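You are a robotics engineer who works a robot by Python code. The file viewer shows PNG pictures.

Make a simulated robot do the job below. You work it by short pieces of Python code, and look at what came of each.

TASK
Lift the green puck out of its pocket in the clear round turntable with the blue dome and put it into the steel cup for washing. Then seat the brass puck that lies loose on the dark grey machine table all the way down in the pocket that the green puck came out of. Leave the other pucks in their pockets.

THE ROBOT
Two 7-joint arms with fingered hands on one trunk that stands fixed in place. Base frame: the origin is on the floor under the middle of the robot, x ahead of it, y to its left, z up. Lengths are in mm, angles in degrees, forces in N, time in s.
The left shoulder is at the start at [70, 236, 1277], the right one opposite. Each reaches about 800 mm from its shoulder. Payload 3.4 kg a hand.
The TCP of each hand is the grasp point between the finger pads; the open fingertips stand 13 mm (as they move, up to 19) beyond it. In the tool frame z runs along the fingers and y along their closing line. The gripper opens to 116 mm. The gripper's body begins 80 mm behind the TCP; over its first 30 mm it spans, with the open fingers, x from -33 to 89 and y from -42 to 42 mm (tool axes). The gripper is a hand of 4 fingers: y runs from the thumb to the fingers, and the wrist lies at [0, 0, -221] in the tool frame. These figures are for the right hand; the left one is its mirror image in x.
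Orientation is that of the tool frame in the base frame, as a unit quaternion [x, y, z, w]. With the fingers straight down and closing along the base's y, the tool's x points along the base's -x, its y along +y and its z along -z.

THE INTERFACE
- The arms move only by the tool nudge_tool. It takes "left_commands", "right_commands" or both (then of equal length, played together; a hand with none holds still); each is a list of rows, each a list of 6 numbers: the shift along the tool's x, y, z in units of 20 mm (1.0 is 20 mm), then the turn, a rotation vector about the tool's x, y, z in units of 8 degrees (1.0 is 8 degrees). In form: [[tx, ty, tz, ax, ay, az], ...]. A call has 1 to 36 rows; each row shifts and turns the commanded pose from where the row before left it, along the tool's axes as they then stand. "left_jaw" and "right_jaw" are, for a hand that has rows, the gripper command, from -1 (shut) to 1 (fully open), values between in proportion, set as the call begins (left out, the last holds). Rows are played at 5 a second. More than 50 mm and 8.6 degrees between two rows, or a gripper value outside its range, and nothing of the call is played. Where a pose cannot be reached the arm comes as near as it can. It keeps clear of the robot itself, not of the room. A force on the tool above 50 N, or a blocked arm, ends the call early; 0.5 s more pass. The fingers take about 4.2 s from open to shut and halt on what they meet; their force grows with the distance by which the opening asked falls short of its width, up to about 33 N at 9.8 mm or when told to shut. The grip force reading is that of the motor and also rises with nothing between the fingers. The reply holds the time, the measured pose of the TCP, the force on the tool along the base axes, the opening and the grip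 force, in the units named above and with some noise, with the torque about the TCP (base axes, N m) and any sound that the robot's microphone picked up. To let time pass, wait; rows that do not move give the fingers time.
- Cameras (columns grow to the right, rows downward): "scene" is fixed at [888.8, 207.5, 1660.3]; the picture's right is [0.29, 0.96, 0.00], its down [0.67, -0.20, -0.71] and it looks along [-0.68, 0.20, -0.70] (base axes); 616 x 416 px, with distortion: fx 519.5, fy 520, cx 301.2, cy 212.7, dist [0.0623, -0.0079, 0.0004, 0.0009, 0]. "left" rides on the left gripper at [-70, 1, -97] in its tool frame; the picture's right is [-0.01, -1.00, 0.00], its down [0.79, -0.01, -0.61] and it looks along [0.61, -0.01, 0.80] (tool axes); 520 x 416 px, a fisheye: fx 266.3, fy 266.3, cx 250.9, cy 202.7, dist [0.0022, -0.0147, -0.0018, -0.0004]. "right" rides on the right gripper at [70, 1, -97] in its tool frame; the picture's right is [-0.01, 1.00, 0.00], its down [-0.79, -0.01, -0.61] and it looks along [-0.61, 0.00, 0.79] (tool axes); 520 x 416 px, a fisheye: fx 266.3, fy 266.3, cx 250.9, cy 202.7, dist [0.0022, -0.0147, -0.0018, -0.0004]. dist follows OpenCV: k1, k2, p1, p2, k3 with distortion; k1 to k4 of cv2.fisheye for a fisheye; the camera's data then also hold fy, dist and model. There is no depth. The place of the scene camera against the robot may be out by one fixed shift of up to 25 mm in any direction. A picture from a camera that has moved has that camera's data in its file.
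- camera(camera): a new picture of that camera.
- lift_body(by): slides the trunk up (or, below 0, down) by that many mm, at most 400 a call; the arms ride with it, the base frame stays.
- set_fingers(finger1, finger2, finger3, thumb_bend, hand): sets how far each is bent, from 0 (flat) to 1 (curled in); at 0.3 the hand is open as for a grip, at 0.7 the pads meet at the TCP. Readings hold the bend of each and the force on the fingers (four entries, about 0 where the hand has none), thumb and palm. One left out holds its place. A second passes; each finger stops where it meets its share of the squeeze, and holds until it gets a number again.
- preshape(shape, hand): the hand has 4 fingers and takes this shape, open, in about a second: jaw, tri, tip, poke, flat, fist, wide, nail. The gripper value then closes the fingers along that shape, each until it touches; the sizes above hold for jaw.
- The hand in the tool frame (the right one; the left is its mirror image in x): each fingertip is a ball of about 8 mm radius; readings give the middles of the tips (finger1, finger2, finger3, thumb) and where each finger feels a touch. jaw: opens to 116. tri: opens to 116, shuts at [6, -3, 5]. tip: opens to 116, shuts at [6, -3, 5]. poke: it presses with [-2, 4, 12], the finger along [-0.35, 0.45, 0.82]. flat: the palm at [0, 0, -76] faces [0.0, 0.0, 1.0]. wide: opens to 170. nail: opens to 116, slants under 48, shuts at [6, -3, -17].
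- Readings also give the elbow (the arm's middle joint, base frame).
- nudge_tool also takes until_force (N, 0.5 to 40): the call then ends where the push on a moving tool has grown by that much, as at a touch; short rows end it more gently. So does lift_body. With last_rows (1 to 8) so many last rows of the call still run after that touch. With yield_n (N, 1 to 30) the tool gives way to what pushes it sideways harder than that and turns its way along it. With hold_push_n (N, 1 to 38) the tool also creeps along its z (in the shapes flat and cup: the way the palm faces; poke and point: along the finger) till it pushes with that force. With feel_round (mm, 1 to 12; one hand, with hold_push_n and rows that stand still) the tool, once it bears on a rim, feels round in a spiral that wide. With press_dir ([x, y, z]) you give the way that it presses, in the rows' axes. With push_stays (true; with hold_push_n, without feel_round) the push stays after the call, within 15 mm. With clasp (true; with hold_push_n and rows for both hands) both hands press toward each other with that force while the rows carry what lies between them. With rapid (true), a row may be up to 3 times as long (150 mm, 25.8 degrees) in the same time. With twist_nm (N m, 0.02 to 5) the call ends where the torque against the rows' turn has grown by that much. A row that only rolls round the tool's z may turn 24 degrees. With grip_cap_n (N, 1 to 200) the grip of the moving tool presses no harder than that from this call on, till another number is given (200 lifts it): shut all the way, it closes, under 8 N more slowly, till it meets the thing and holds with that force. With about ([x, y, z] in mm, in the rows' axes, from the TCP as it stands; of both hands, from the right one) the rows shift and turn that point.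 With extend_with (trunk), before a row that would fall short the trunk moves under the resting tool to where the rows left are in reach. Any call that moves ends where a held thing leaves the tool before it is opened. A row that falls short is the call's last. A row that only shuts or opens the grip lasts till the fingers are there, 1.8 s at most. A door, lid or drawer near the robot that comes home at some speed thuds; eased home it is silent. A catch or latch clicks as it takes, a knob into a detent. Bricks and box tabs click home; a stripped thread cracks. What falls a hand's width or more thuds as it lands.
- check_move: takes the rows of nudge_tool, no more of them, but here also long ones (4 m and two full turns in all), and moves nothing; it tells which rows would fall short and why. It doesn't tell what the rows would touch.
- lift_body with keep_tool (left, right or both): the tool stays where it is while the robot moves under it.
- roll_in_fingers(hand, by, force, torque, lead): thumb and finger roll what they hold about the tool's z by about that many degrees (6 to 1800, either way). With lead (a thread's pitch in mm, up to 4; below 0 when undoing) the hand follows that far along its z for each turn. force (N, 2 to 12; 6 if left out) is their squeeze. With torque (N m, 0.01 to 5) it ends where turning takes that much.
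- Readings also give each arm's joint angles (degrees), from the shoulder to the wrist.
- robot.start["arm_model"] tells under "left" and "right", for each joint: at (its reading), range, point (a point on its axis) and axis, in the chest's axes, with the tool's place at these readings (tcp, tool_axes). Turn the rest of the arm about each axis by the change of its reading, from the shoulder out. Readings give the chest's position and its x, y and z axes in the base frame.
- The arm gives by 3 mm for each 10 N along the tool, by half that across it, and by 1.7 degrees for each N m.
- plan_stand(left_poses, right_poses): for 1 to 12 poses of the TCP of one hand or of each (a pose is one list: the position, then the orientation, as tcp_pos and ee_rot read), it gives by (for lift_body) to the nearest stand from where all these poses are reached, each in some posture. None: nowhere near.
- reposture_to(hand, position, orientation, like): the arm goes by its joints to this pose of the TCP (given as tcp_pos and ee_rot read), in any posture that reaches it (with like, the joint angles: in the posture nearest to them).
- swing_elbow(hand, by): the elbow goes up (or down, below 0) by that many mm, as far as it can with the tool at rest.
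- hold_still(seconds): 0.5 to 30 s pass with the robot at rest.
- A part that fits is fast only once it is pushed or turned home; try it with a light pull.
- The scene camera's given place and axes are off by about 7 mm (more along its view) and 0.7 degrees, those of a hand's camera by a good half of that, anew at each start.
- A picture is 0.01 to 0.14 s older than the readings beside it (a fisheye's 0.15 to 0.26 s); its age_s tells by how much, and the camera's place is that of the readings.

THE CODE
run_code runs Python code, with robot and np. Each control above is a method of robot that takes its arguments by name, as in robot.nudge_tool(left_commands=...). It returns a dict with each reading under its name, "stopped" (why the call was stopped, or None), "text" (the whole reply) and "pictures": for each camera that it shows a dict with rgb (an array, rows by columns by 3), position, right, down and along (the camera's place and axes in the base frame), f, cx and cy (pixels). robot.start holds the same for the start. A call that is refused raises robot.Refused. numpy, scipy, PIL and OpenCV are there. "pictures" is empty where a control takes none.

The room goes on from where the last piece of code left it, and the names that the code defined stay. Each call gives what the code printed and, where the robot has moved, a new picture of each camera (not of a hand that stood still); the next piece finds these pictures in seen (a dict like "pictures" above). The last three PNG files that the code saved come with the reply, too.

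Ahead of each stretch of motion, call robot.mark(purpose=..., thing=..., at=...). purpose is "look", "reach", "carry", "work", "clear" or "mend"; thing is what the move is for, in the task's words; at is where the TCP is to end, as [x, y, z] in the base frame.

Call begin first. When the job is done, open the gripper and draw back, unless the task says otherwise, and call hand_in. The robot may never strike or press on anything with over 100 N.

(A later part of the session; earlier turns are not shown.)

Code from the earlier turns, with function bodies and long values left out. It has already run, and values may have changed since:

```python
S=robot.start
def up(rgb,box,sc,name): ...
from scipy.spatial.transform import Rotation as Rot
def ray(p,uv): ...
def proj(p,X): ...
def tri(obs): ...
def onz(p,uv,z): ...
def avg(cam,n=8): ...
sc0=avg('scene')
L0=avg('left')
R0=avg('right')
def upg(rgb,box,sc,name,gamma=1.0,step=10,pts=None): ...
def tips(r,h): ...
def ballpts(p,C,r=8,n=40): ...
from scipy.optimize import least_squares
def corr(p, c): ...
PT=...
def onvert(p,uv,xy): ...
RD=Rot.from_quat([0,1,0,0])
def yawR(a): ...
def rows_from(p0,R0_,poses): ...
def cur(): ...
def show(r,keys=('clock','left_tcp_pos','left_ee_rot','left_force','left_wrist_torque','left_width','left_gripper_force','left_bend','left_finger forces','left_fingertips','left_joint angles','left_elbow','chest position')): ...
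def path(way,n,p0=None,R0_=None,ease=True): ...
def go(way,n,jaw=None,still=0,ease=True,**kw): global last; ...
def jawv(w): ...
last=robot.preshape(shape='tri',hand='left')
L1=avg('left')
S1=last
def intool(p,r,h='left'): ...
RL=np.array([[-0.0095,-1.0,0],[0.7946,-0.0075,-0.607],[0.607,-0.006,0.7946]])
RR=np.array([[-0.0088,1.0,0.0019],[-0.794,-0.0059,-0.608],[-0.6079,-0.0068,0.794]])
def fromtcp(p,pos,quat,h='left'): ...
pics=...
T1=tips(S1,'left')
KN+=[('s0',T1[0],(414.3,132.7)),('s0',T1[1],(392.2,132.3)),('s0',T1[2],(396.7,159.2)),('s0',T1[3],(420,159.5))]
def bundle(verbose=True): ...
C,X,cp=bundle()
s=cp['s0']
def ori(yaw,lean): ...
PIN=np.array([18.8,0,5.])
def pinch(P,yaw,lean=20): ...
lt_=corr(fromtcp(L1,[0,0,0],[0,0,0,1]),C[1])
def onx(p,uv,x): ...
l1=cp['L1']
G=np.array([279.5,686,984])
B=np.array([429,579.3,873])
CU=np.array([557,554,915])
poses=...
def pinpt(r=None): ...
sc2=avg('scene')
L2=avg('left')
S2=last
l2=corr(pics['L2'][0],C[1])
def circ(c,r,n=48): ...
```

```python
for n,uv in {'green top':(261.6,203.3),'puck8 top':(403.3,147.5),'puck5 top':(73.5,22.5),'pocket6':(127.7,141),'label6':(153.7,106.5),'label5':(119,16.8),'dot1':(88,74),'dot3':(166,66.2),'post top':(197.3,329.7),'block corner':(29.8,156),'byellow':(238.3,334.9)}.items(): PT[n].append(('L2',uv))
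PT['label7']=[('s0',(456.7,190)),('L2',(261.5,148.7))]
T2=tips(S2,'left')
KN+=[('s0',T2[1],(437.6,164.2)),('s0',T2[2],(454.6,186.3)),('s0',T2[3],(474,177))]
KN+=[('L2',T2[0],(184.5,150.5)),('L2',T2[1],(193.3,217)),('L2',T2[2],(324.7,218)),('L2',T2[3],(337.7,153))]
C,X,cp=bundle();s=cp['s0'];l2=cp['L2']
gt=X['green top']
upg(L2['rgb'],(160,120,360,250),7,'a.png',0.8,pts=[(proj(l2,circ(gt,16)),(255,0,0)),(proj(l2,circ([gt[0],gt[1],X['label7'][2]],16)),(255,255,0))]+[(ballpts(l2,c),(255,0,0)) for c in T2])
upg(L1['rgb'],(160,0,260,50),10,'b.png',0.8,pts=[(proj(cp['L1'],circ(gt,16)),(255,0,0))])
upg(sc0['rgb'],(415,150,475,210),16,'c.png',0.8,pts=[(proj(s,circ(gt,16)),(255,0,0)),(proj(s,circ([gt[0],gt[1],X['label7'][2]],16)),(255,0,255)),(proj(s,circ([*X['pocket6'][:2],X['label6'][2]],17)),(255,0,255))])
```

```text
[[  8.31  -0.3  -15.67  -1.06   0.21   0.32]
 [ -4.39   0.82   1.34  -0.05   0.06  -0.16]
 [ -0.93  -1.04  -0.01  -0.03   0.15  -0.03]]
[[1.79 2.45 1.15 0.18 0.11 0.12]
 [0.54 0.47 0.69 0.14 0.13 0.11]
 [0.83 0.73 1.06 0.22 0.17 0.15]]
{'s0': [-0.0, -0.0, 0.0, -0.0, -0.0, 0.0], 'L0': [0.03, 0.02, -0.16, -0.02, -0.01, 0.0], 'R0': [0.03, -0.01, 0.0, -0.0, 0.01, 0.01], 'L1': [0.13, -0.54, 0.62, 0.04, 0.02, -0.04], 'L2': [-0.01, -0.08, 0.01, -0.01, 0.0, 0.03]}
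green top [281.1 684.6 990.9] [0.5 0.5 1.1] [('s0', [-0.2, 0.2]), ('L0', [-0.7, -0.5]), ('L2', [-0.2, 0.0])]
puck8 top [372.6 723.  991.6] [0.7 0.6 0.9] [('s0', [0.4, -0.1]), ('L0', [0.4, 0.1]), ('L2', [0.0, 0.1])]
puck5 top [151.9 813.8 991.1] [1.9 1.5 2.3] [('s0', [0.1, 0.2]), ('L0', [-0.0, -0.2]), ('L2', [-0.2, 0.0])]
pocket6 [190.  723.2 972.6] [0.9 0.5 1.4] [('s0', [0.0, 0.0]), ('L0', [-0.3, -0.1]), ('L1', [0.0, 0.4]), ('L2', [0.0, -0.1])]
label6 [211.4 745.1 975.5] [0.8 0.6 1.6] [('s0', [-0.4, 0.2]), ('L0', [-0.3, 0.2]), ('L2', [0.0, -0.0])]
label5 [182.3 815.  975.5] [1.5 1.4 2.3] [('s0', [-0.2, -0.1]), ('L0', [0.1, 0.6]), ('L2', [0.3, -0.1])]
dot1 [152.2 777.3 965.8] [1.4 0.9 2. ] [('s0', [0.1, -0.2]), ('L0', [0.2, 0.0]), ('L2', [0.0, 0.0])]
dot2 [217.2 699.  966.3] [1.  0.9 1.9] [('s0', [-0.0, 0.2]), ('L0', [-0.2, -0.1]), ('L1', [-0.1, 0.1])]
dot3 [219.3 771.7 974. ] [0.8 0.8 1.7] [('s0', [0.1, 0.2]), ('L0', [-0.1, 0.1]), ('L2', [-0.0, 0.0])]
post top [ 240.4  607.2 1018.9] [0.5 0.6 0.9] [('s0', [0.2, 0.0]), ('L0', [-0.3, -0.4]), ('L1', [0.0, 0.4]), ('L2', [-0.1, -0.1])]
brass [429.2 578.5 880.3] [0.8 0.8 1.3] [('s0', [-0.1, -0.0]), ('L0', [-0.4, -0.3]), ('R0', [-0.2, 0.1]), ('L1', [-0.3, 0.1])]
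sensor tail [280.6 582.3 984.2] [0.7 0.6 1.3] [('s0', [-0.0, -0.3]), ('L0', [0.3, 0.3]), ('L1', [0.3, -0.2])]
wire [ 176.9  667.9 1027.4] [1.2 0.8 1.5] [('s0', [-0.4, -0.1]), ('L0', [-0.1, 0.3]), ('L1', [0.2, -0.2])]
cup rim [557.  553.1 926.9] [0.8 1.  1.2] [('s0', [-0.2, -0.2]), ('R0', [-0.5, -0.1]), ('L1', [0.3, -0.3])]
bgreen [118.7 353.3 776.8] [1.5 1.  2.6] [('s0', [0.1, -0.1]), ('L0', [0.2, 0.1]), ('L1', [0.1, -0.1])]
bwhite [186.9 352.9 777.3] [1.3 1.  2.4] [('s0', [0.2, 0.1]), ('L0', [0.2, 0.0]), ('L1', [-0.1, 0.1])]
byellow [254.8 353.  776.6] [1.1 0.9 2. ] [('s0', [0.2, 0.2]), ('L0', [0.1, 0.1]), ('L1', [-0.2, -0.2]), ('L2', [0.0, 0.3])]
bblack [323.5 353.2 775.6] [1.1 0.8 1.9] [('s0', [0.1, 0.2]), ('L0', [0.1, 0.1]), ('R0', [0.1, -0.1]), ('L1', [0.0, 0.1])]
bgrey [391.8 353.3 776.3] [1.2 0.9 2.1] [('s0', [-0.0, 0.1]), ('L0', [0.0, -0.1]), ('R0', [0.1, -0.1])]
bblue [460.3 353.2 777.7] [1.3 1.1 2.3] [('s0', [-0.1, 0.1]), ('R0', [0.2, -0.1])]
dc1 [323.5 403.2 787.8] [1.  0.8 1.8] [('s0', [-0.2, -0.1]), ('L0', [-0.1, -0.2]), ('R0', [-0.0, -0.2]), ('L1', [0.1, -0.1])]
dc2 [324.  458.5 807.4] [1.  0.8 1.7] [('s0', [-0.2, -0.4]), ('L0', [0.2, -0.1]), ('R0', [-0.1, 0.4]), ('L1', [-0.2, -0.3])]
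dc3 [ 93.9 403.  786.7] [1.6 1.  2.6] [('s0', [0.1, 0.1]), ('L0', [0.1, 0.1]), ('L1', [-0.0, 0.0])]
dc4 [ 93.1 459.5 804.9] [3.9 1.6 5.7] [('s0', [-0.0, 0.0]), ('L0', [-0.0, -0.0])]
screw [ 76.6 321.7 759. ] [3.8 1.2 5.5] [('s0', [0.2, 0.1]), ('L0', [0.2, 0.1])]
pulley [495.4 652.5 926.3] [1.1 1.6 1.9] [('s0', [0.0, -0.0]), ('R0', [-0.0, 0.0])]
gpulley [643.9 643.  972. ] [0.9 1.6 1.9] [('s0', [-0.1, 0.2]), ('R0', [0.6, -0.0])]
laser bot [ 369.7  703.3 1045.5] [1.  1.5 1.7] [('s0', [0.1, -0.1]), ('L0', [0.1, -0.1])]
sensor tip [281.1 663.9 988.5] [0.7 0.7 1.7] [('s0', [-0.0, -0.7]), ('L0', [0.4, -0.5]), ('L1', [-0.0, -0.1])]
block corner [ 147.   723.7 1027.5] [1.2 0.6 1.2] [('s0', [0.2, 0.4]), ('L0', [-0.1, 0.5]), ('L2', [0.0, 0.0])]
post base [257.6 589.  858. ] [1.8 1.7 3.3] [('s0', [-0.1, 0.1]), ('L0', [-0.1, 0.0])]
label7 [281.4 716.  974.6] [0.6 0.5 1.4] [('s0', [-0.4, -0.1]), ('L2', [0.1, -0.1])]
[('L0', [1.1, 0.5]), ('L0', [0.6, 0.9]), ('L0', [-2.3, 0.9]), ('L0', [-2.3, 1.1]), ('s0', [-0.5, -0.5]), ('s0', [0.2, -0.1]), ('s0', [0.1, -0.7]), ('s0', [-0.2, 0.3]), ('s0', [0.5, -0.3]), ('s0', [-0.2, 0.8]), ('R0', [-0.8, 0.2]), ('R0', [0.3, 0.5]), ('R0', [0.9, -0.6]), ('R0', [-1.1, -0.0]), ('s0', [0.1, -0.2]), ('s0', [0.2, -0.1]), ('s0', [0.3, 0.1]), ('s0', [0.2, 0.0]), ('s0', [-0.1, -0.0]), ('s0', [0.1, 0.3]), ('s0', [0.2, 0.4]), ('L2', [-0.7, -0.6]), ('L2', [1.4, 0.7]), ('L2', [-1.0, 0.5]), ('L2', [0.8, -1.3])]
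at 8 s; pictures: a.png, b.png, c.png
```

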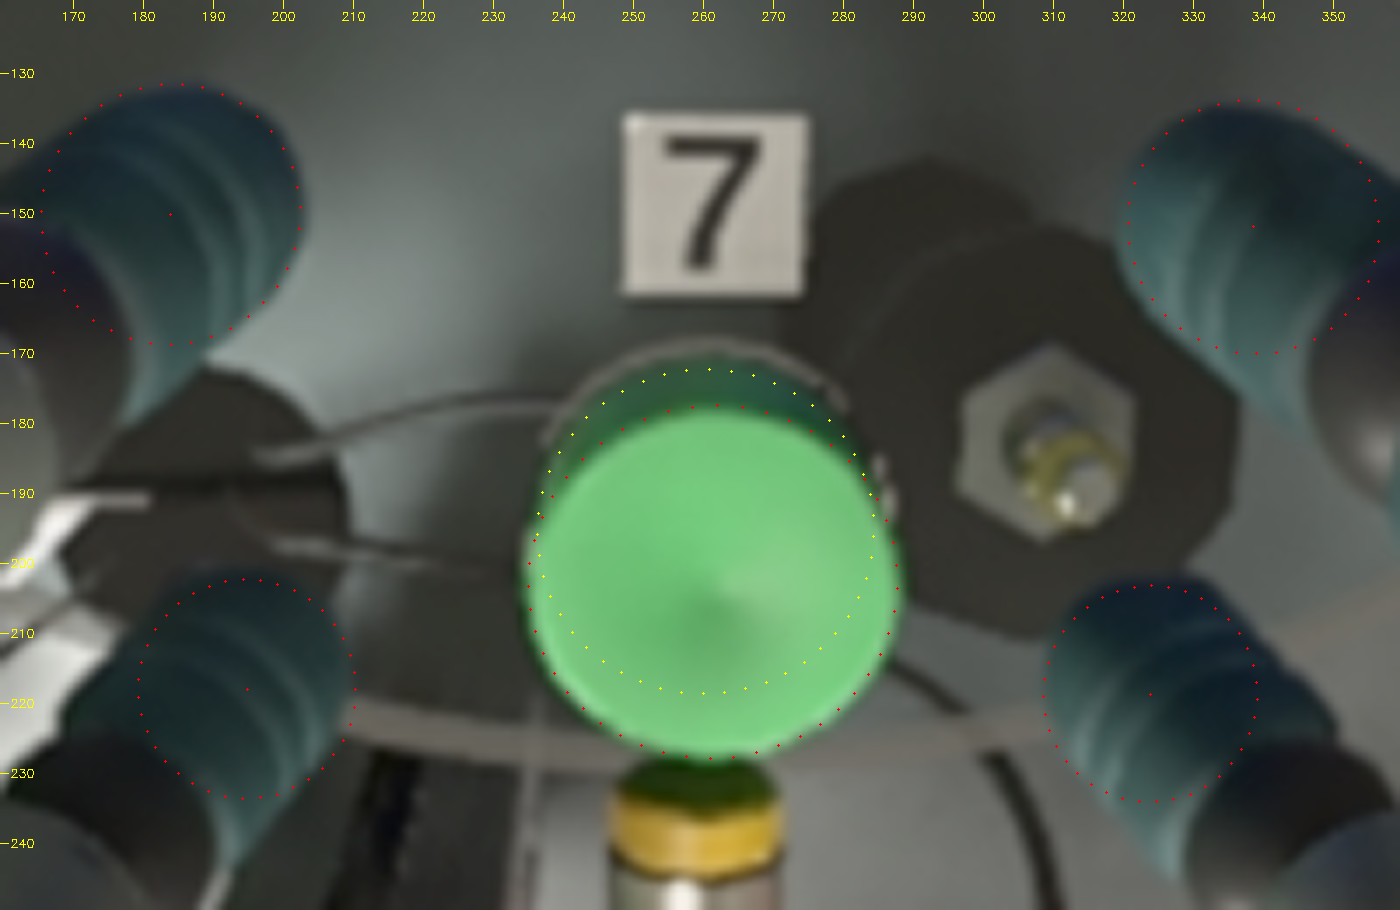

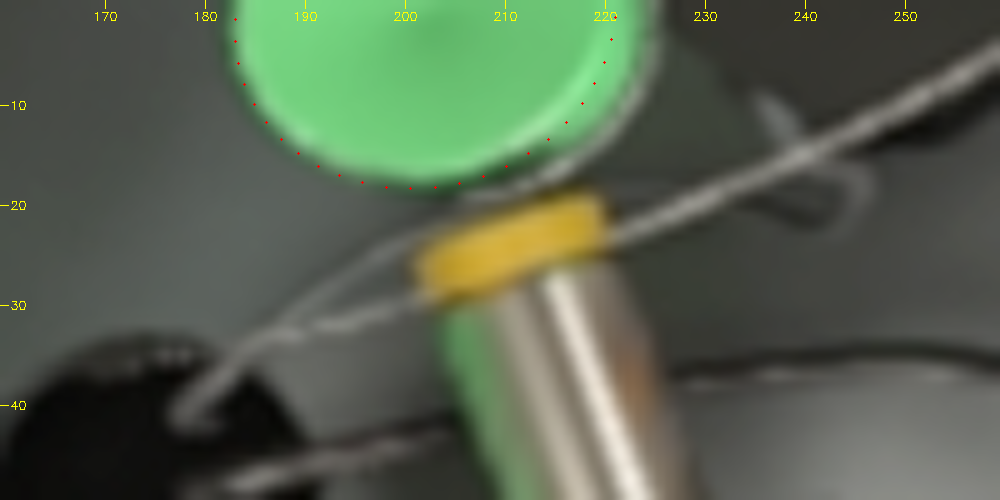

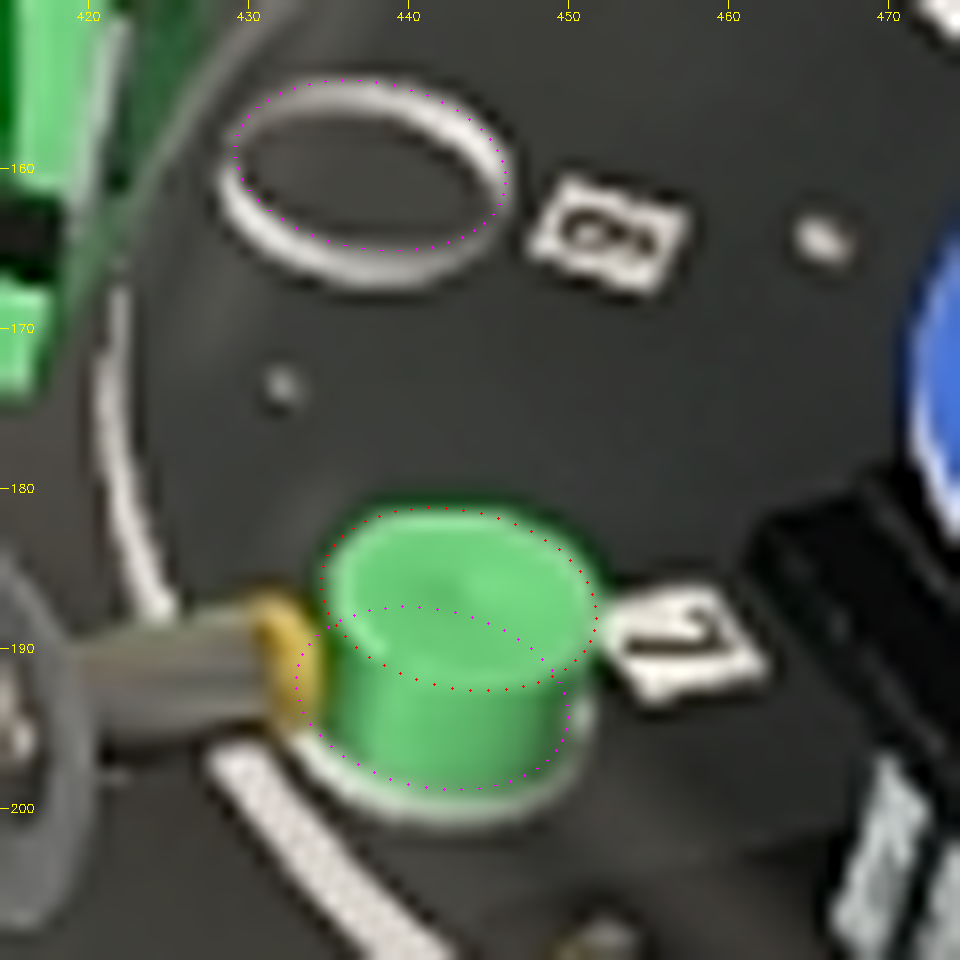

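```python
G=np.array([281.1,684.9,985.0])
robot.mark(purpose='reach',thing='green puck',at=pinch(G,90)[0].round(1).tolist())
go([pinch(G+[0,0,15],90),pinch(G,90)],7,jaw=jawv(44),still=2,until_force=4)
print('pinch',pinpt())
def snap(name,sig=0.3):
    Lp=avg('left',6);Sp=avg('scene',6)
    p=fromtcp(Lp,last['left_tcp_pos'],last['left_ee_rot'])
    shots[name]=(p,Sp,last)
    return corr(p,C[1]),corr(Sp,C[0])
shots={}
l3,s3=snap('3');T=tips(last,'left')
upg(l3['rgb'],(160,120,360,270),7,'a.png',0.8,pts=[(proj(l3,circ((281.1,684.9,991.2),16)),(255,0,0)),(proj(l3,X['label7']),(255,0,0))]+[(ballpts(l3,c),(255,0,0)) for c in T])
upg(s3['rgb'],(405,140,505,230),10,'c.png',0.8,pts=[(ballpts(s3,c),(255,0,0)) for c in T])
```

```text
stopped: None
clock: 9.7
left_tcp_pos: [281.9, 700.9, 994.9]
left_ee_rot: [0.698, -0.695, -0.124, -0.123]
left_force: [0.0, -0.5, 0.2]
left_mean force: [-0.22, -0.07, 0.0]
left_wrist_torque: [-0.02, 0.0, 0.02]
left_width: 44.5
left_gripper_force: 0.0
left_shape: tri
left_bend: [0.55, 0.55, 0.55, 0.54]
left_finger forces: [0.0, 0.3, 0.2, 0.1, 0.0, 0.0]
left_fingertips: [[-18.9, 30.1, 4.4], [19.3, 30.1, 3.8], [19.0, -30.2, 3.6], [-19.1, -30.0, 3.6]]
left_joint angles: [10.4, 116.7, -54.6, 91.1, -82.3, 45.4, -9.0]
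left_elbow: [66.5, 490.9, 1379.9]
left joints allow a turn about the tool's z of: [160.0, -250.0]
chest position: [3.5, 3.2, 1278.5]
pinch [282.  685.  983.7]
at 10 s; pictures: scene, left, a.png, c.png
```

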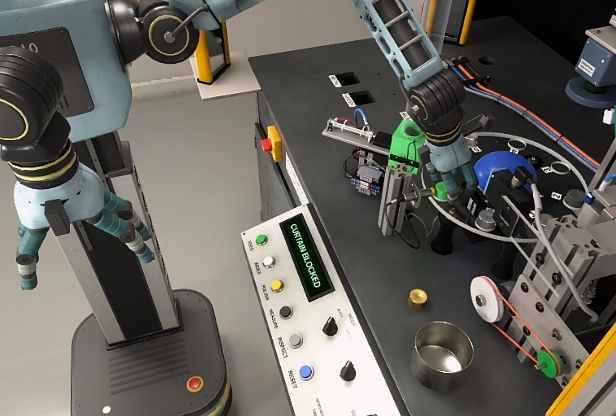

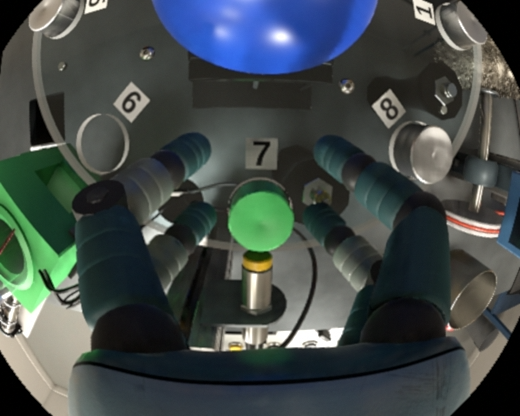

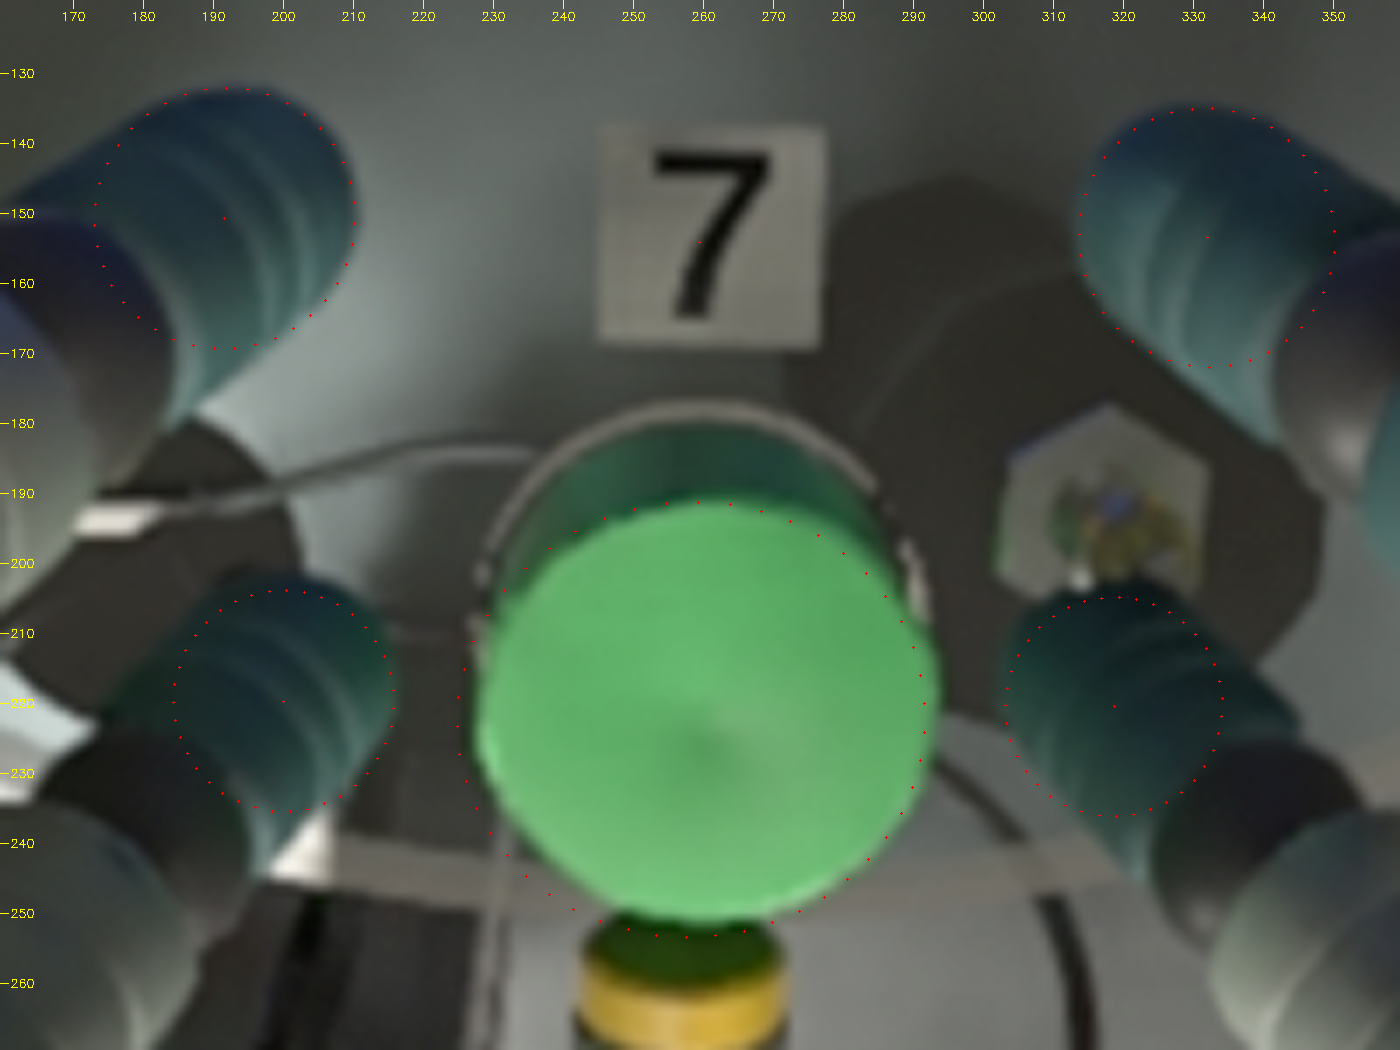

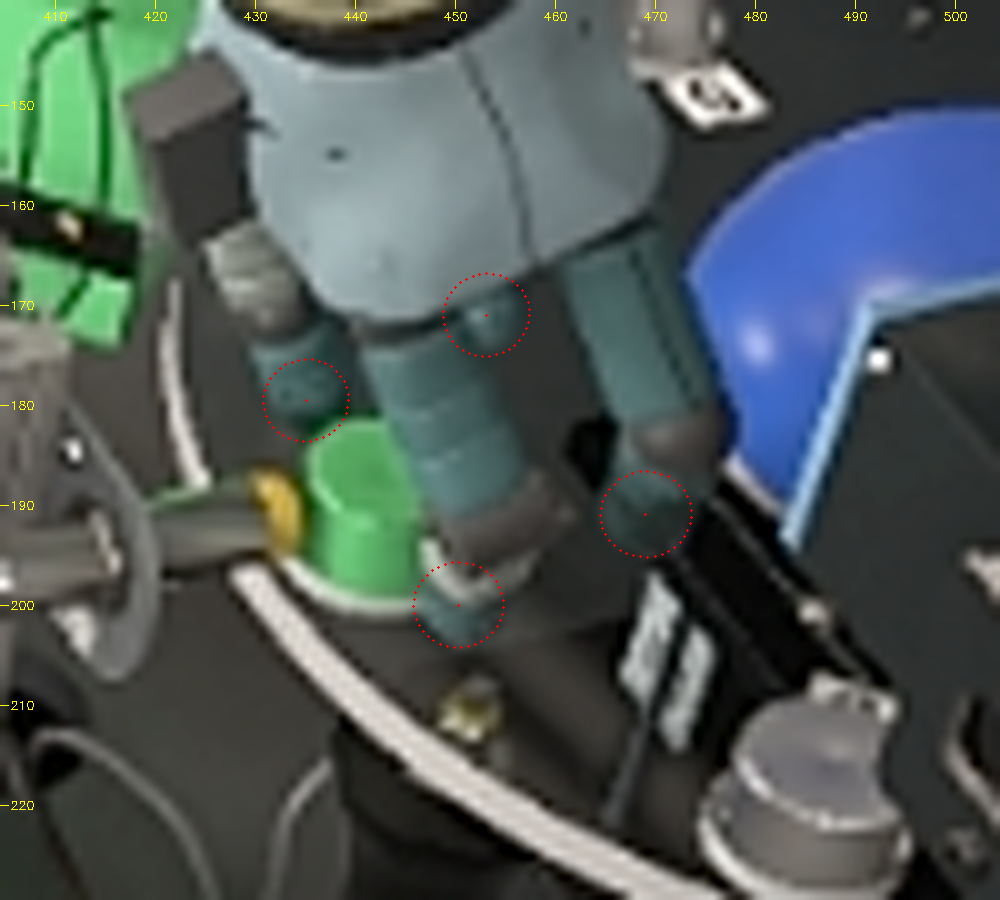

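```python
def shift(d,n=1,still=0,jaw=None,**kw):
    global last
    R=cur()[1];v=R.inv().apply(np.array(d,float))/20/n
    if jaw is not None: kw['left_jaw']=jaw
    last=robot.nudge_tool(left_commands=[list(v)+[0,0,0]]*n+[[0]*6]*still,**kw);show(last);print('pinch',pinpt(),'tips',tips(last,'left')[1:3].round(1).tolist());return last
shift([0.3,1.0,-0.7],1,still=5,jaw=jawv(21),grip_cap_n=12)
l4,s4=snap('4');T=tips(last,'left')
upg(l4['rgb'],(160,120,360,270),7,'a.png',0.8,pts=[(proj(l4,circ((281.1,684.9,991.2),16)),(255,0,0)),(proj(l4,X['label7']),(255,0,0))]+[(ballpts(l4,c),(255,0,0)) for c in T])
```

```text
stopped: None
clock: 11.0
left_tcp_pos: [280.9, 703.0, 995.4]
left_ee_rot: [0.698, -0.695, -0.124, -0.123]
left_force: [0.9, 0.2, -0.2]
left_mean force: [0.02, 0.34, -0.32]
left_wrist_torque: [0.0, 0.01, 0.0]
left_width: 25.5
left_gripper_force: 12.1
left_shape: tri
left_bend: [0.72, 0.61, 0.61, 0.63]
left_finger forces: [0.0, 9.1, 9.2, 0.1, 0.0, 0.0]
left_fingertips: [[-18.6, 6.1, -0.6], [19.4, 20.7, 4.3], [19.5, -21.0, 3.0], [-20.1, -13.1, 1.1]]
left_touch: [-, [19.4, 15.9, 3.2], [19.1, -16.3, 3.2], -]
left_joint angles: [10.4, 116.5, -54.6, 90.7, -82.2, 45.4, -9.3]
left_elbow: [69.4, 492.9, 1383.9]
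left joints allow a turn about the tool's z of: [160.0, -250.0]
chest position: [3.5, 3.3, 1278.5]
pinch [281.  687.1 984.2] tips [[260.3, 686.2, 984.7], [302.0, 685.8, 985.9]]
at 11 s; pictures: scene, left, a.png
```

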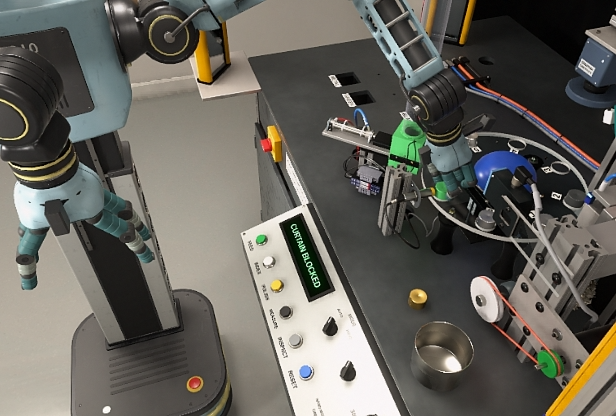

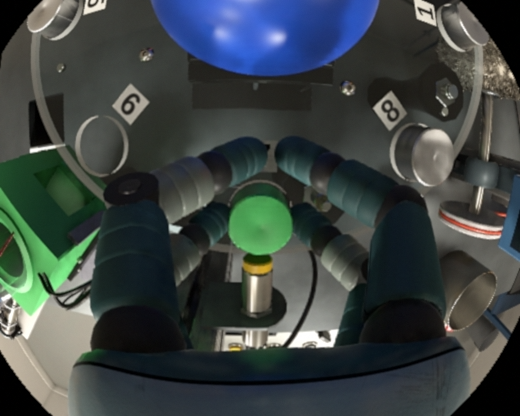

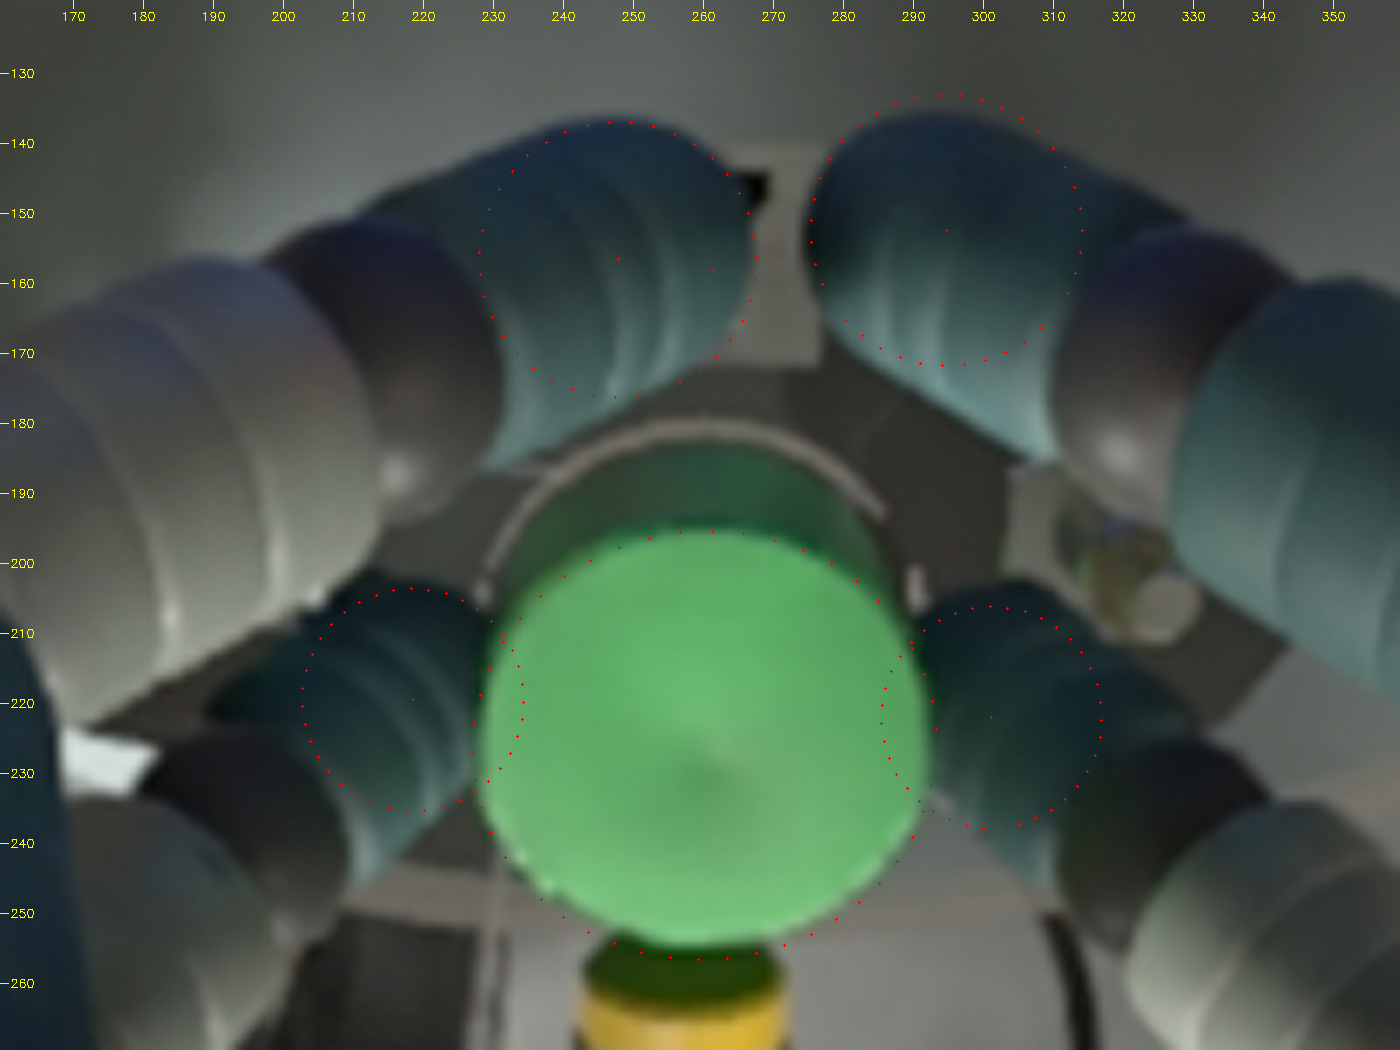

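```python
CU=np.array([557,553.1,915])
robot.mark(purpose='carry',thing='green puck',at=pinch(CU,35)[0].round(1).tolist())
R=cur()[1]
rows=[list(R.inv().apply([0,0,dz])/20)+[0,0,0] for dz in (3,5,8,12,14,10,0,0)]
last=robot.nudge_tool(left_commands=rows);show(last);print(pinpt())
l5,s5=snap('5');T=tips(last,'left')
upg(l5['rgb'],(160,120,360,270),7,'a.png',0.8,pts=[(proj(l5,circ((281.1,684.9,975),17)),(255,0,0)),(proj(l5,X['label7']),(255,0,0))])
upg(s5['rgb'],(405,130,505,220),10,'c.png',0.8,pts=[(proj(s5,circ((281.1,684.9,975),17)),(255,0,0))])
```

```text
stopped: None
clock: 12.7
left_tcp_pos: [282.0, 701.6, 1048.0]
left_ee_rot: [0.699, -0.694, -0.123, -0.122]
left_force: [0.8, -0.5, -0.7]
left_mean force: [0.01, -0.43, -0.09]
left_wrist_torque: [-0.01, 0.02, 0.0]
left_width: 25.8
left_gripper_force: 12.0
left_shape: tri
left_bend: [0.72, 0.61, 0.61, 0.63]
left_finger forces: [0.0, 9.2, 9.1, 0.0, 0.0, 0.0]
left_fingertips: [[-19.4, 6.1, -0.8], [19.4, 20.7, 4.3], [19.5, -21.0, 3.0], [-20.1, -13.1, 1.1]]
left_touch: [-, [19.4, 15.9, 3.4], [19.3, -16.0, 2.7], -]
left_joint angles: [14.0, 122.4, -53.5, 92.3, -77.1, 50.3, -13.8]
left_elbow: [55.6, 479.3, 1405.2]
left joints allow a turn about the tool's z of: [160.0, -230.0]
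chest position: [3.4, 3.2, 1278.5]
[ 282.1  685.6 1036.9]
at 13 s; pictures: scene, left, a.png, c.png
```

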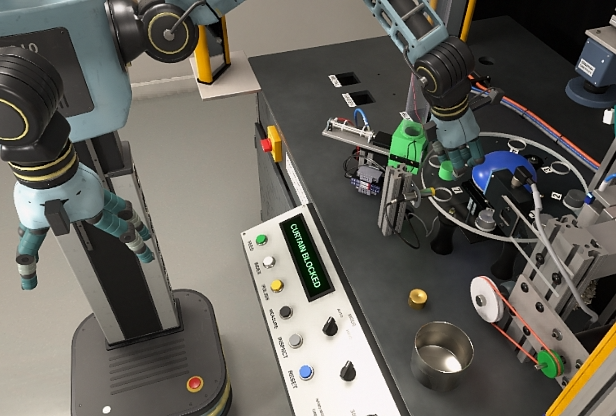

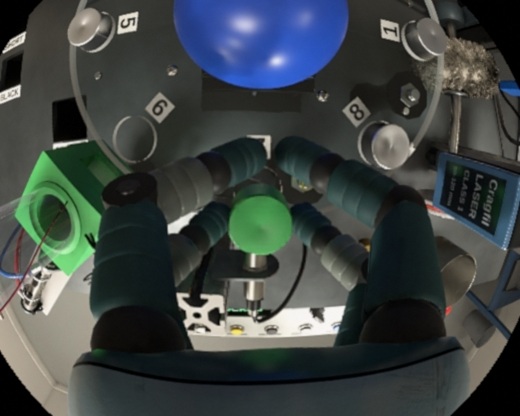

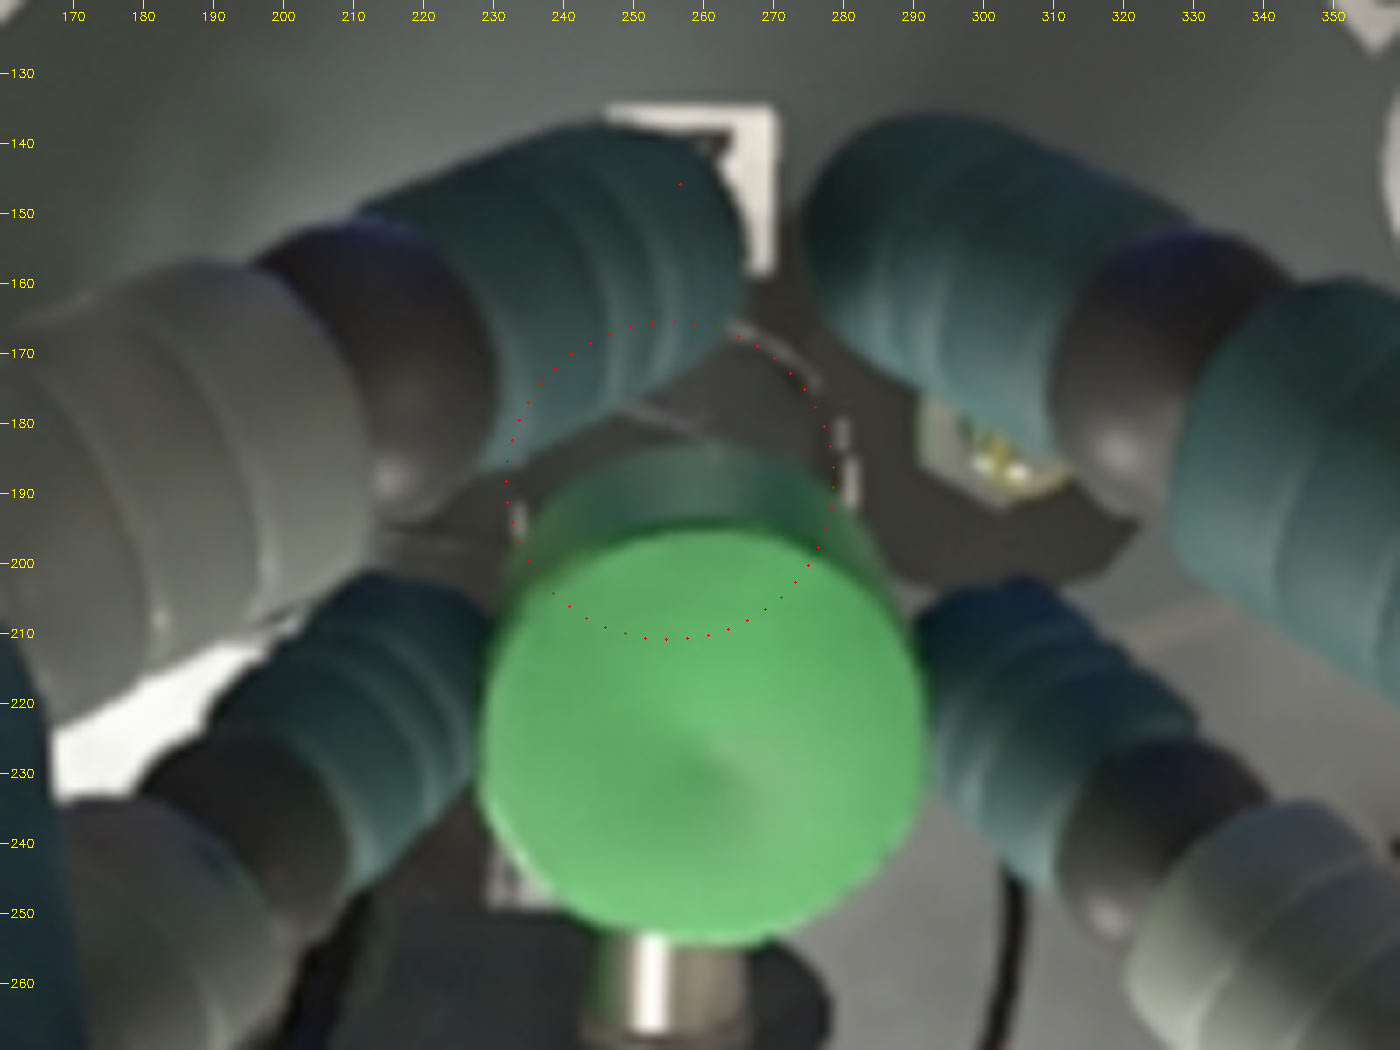

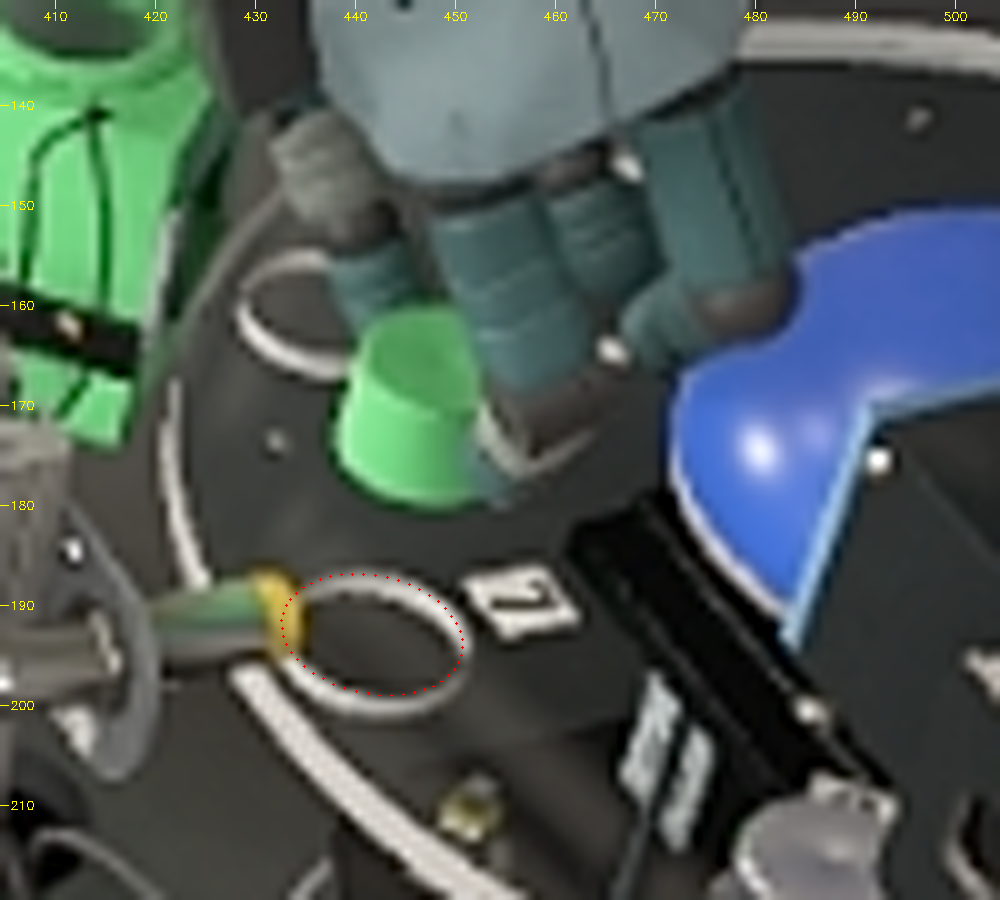

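```python
lt_=corr(fromtcp(L1,[0,0,0],[0,0,0,1]),C[1])
print('f2 DIP',onx(lt_,(193,240),19),'f3 DIP',onx(lt_,(329,243),19),'f1 DIP',onx(lt_,(212,172),-19),'f1 PIP',onx(lt_,(124,186),-29),'th DIP',onx(lt_,(327,174),-19),'th PIP',onx(lt_,(405,207),-21))
# finger chains in the tool frame: (point, radius)
def chains(w=24):
    return [[((19,w,4),8),((19,w+11,-12),9),((19,w+23,-41),11.5),((19,25,-85),12)],
            [((19,-w,4),8),((19,-w-11,-12),9),((19,-w-23,-41),11.5),((19,-25,-85),12)],
            [((-19,6,-1),8),((-19,20,-14),9),((-19,42,-39),11.5)],
            [((-20,-13,1),8),((-20,-26,-13),9),((-21,-49,-35),11.5)]]
def clear_cup(P,yaw,lean,cup,w=25,rin=43.5):
    t,R=pinch(P,yaw,lean);m=99
    for ch in chains(w):
        for (a,ra),(b,rb) in zip(ch[:-1],ch[1:]):
            for u in np.linspace(0,1,8):
                q=t+R.apply(np.array(a)*(1-u)+np.array(b)*u);rr=ra*(1-u)+rb*u
                rho=np.linalg.norm(q[:2]-cup[:2])
                d=(rin-rho) if q[2]<cup[2] else np.hypot(rin-rho,q[2]-cup[2])
                m=min(m,d-rr)
    return m
cup=X['cup rim'];h=np.array([np.cos(np.radians(35)),np.sin(np.radians(35)),0])
for z in (920,915,910,905,900):
    print(z,[round(clear_cup(np.r_[cup[:2],z]-o*h,35,20,cup),1) for o in (0,2,4,6,8)])
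CU=np.r_[cup[:2],912]-2*h
go([pinch((300,630,1053),85),pinch((390,575,1045),62),pinch((515,553,1005),38),pinch(CU+[0,0,50],35)],16,still=2)
print(pinpt())
l6,s6=snap('6');T=tips(last,'left')
upg(l6['rgb'],(130,70,390,310),5,'a.png',0.8,pts=[(proj(l6,circ(cup,45)),(255,0,0))])
upg(s6['rgb'],(380,240,560,400),7,'c.png',0.8,pts=[(proj(s6,circ(cup,45)),(255,0,0))]+[(ballpts(s6,c),(255,0,0)) for c in T])
```

```text
f2 DIP [ 19.   31.2 -11. ] f3 DIP [ 19.  -32.2 -12.5] f1 DIP [-19.   19.  -13.6] f1 PIP [-29.   41.4 -37.6] th DIP [-19.  -23.5 -13.7] th PIP [-21.  -45.8 -35.8]
920 [np.float64(2.2), np.float64(1.9), np.float64(1.5), np.float64(1.1), np.float64(0.6)]
915 [np.float64(-1.0), np.float64(-1.3), np.float64(-1.7), np.float64(-2.2), np.float64(-2.7)]
910 [np.float64(-3.5), np.float64(-3.9), np.float64(-4.4), np.float64(-4.9), np.float64(-5.4)]
905 [np.float64(-6.2), np.float64(-6.6), np.float64(-7.0), np.float64(-7.5), np.float64(-7.9)]
900 [np.float64(-8.8), np.float64(-9.2), np.float64(-9.4), np.float64(-9.1), np.float64(-9.1)]
stopped: None
clock: 16.6
left_tcp_pos: [567.4, 560.7, 971.0]
left_ee_rot: [-0.295, 0.939, 0.054, 0.166]
left_force: [0.0, 0.7, 0.2]
left_mean force: [0.59, 0.13, -0.35]
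left_wrist_torque: [0.02, -0.03, 0.0]
left_width: 25.8
left_gripper_force: 11.9
left_shape: tri
left_bend: [0.72, 0.61, 0.61, 0.63]
left_finger forces: [0.1, 9.2, 9.1, 0.0, 0.0, 0.1]
left_fingertips: [[-19.4, 6.1, -0.8], [19.4, 20.7, 4.3], [19.5, -20.8, 3.9], [-20.1, -13.1, 1.1]]
left_touch: [-, [19.1, 15.6, 2.8], [19.2, -15.9, 2.9], -]
left_joint angles: [-65.8, 128.8, 21.0, 62.2, -60.3, 40.0, -57.8]
left_elbow: [243.2, 444.0, 1326.9]
left joints allow a turn about the tool's z of: [110.0, -250.0]
chest position: [3.0, 3.6, 1279.0]
[554.3 551.6 959.8]
at 17 s; pictures: scene, left, a.png, c.png
```

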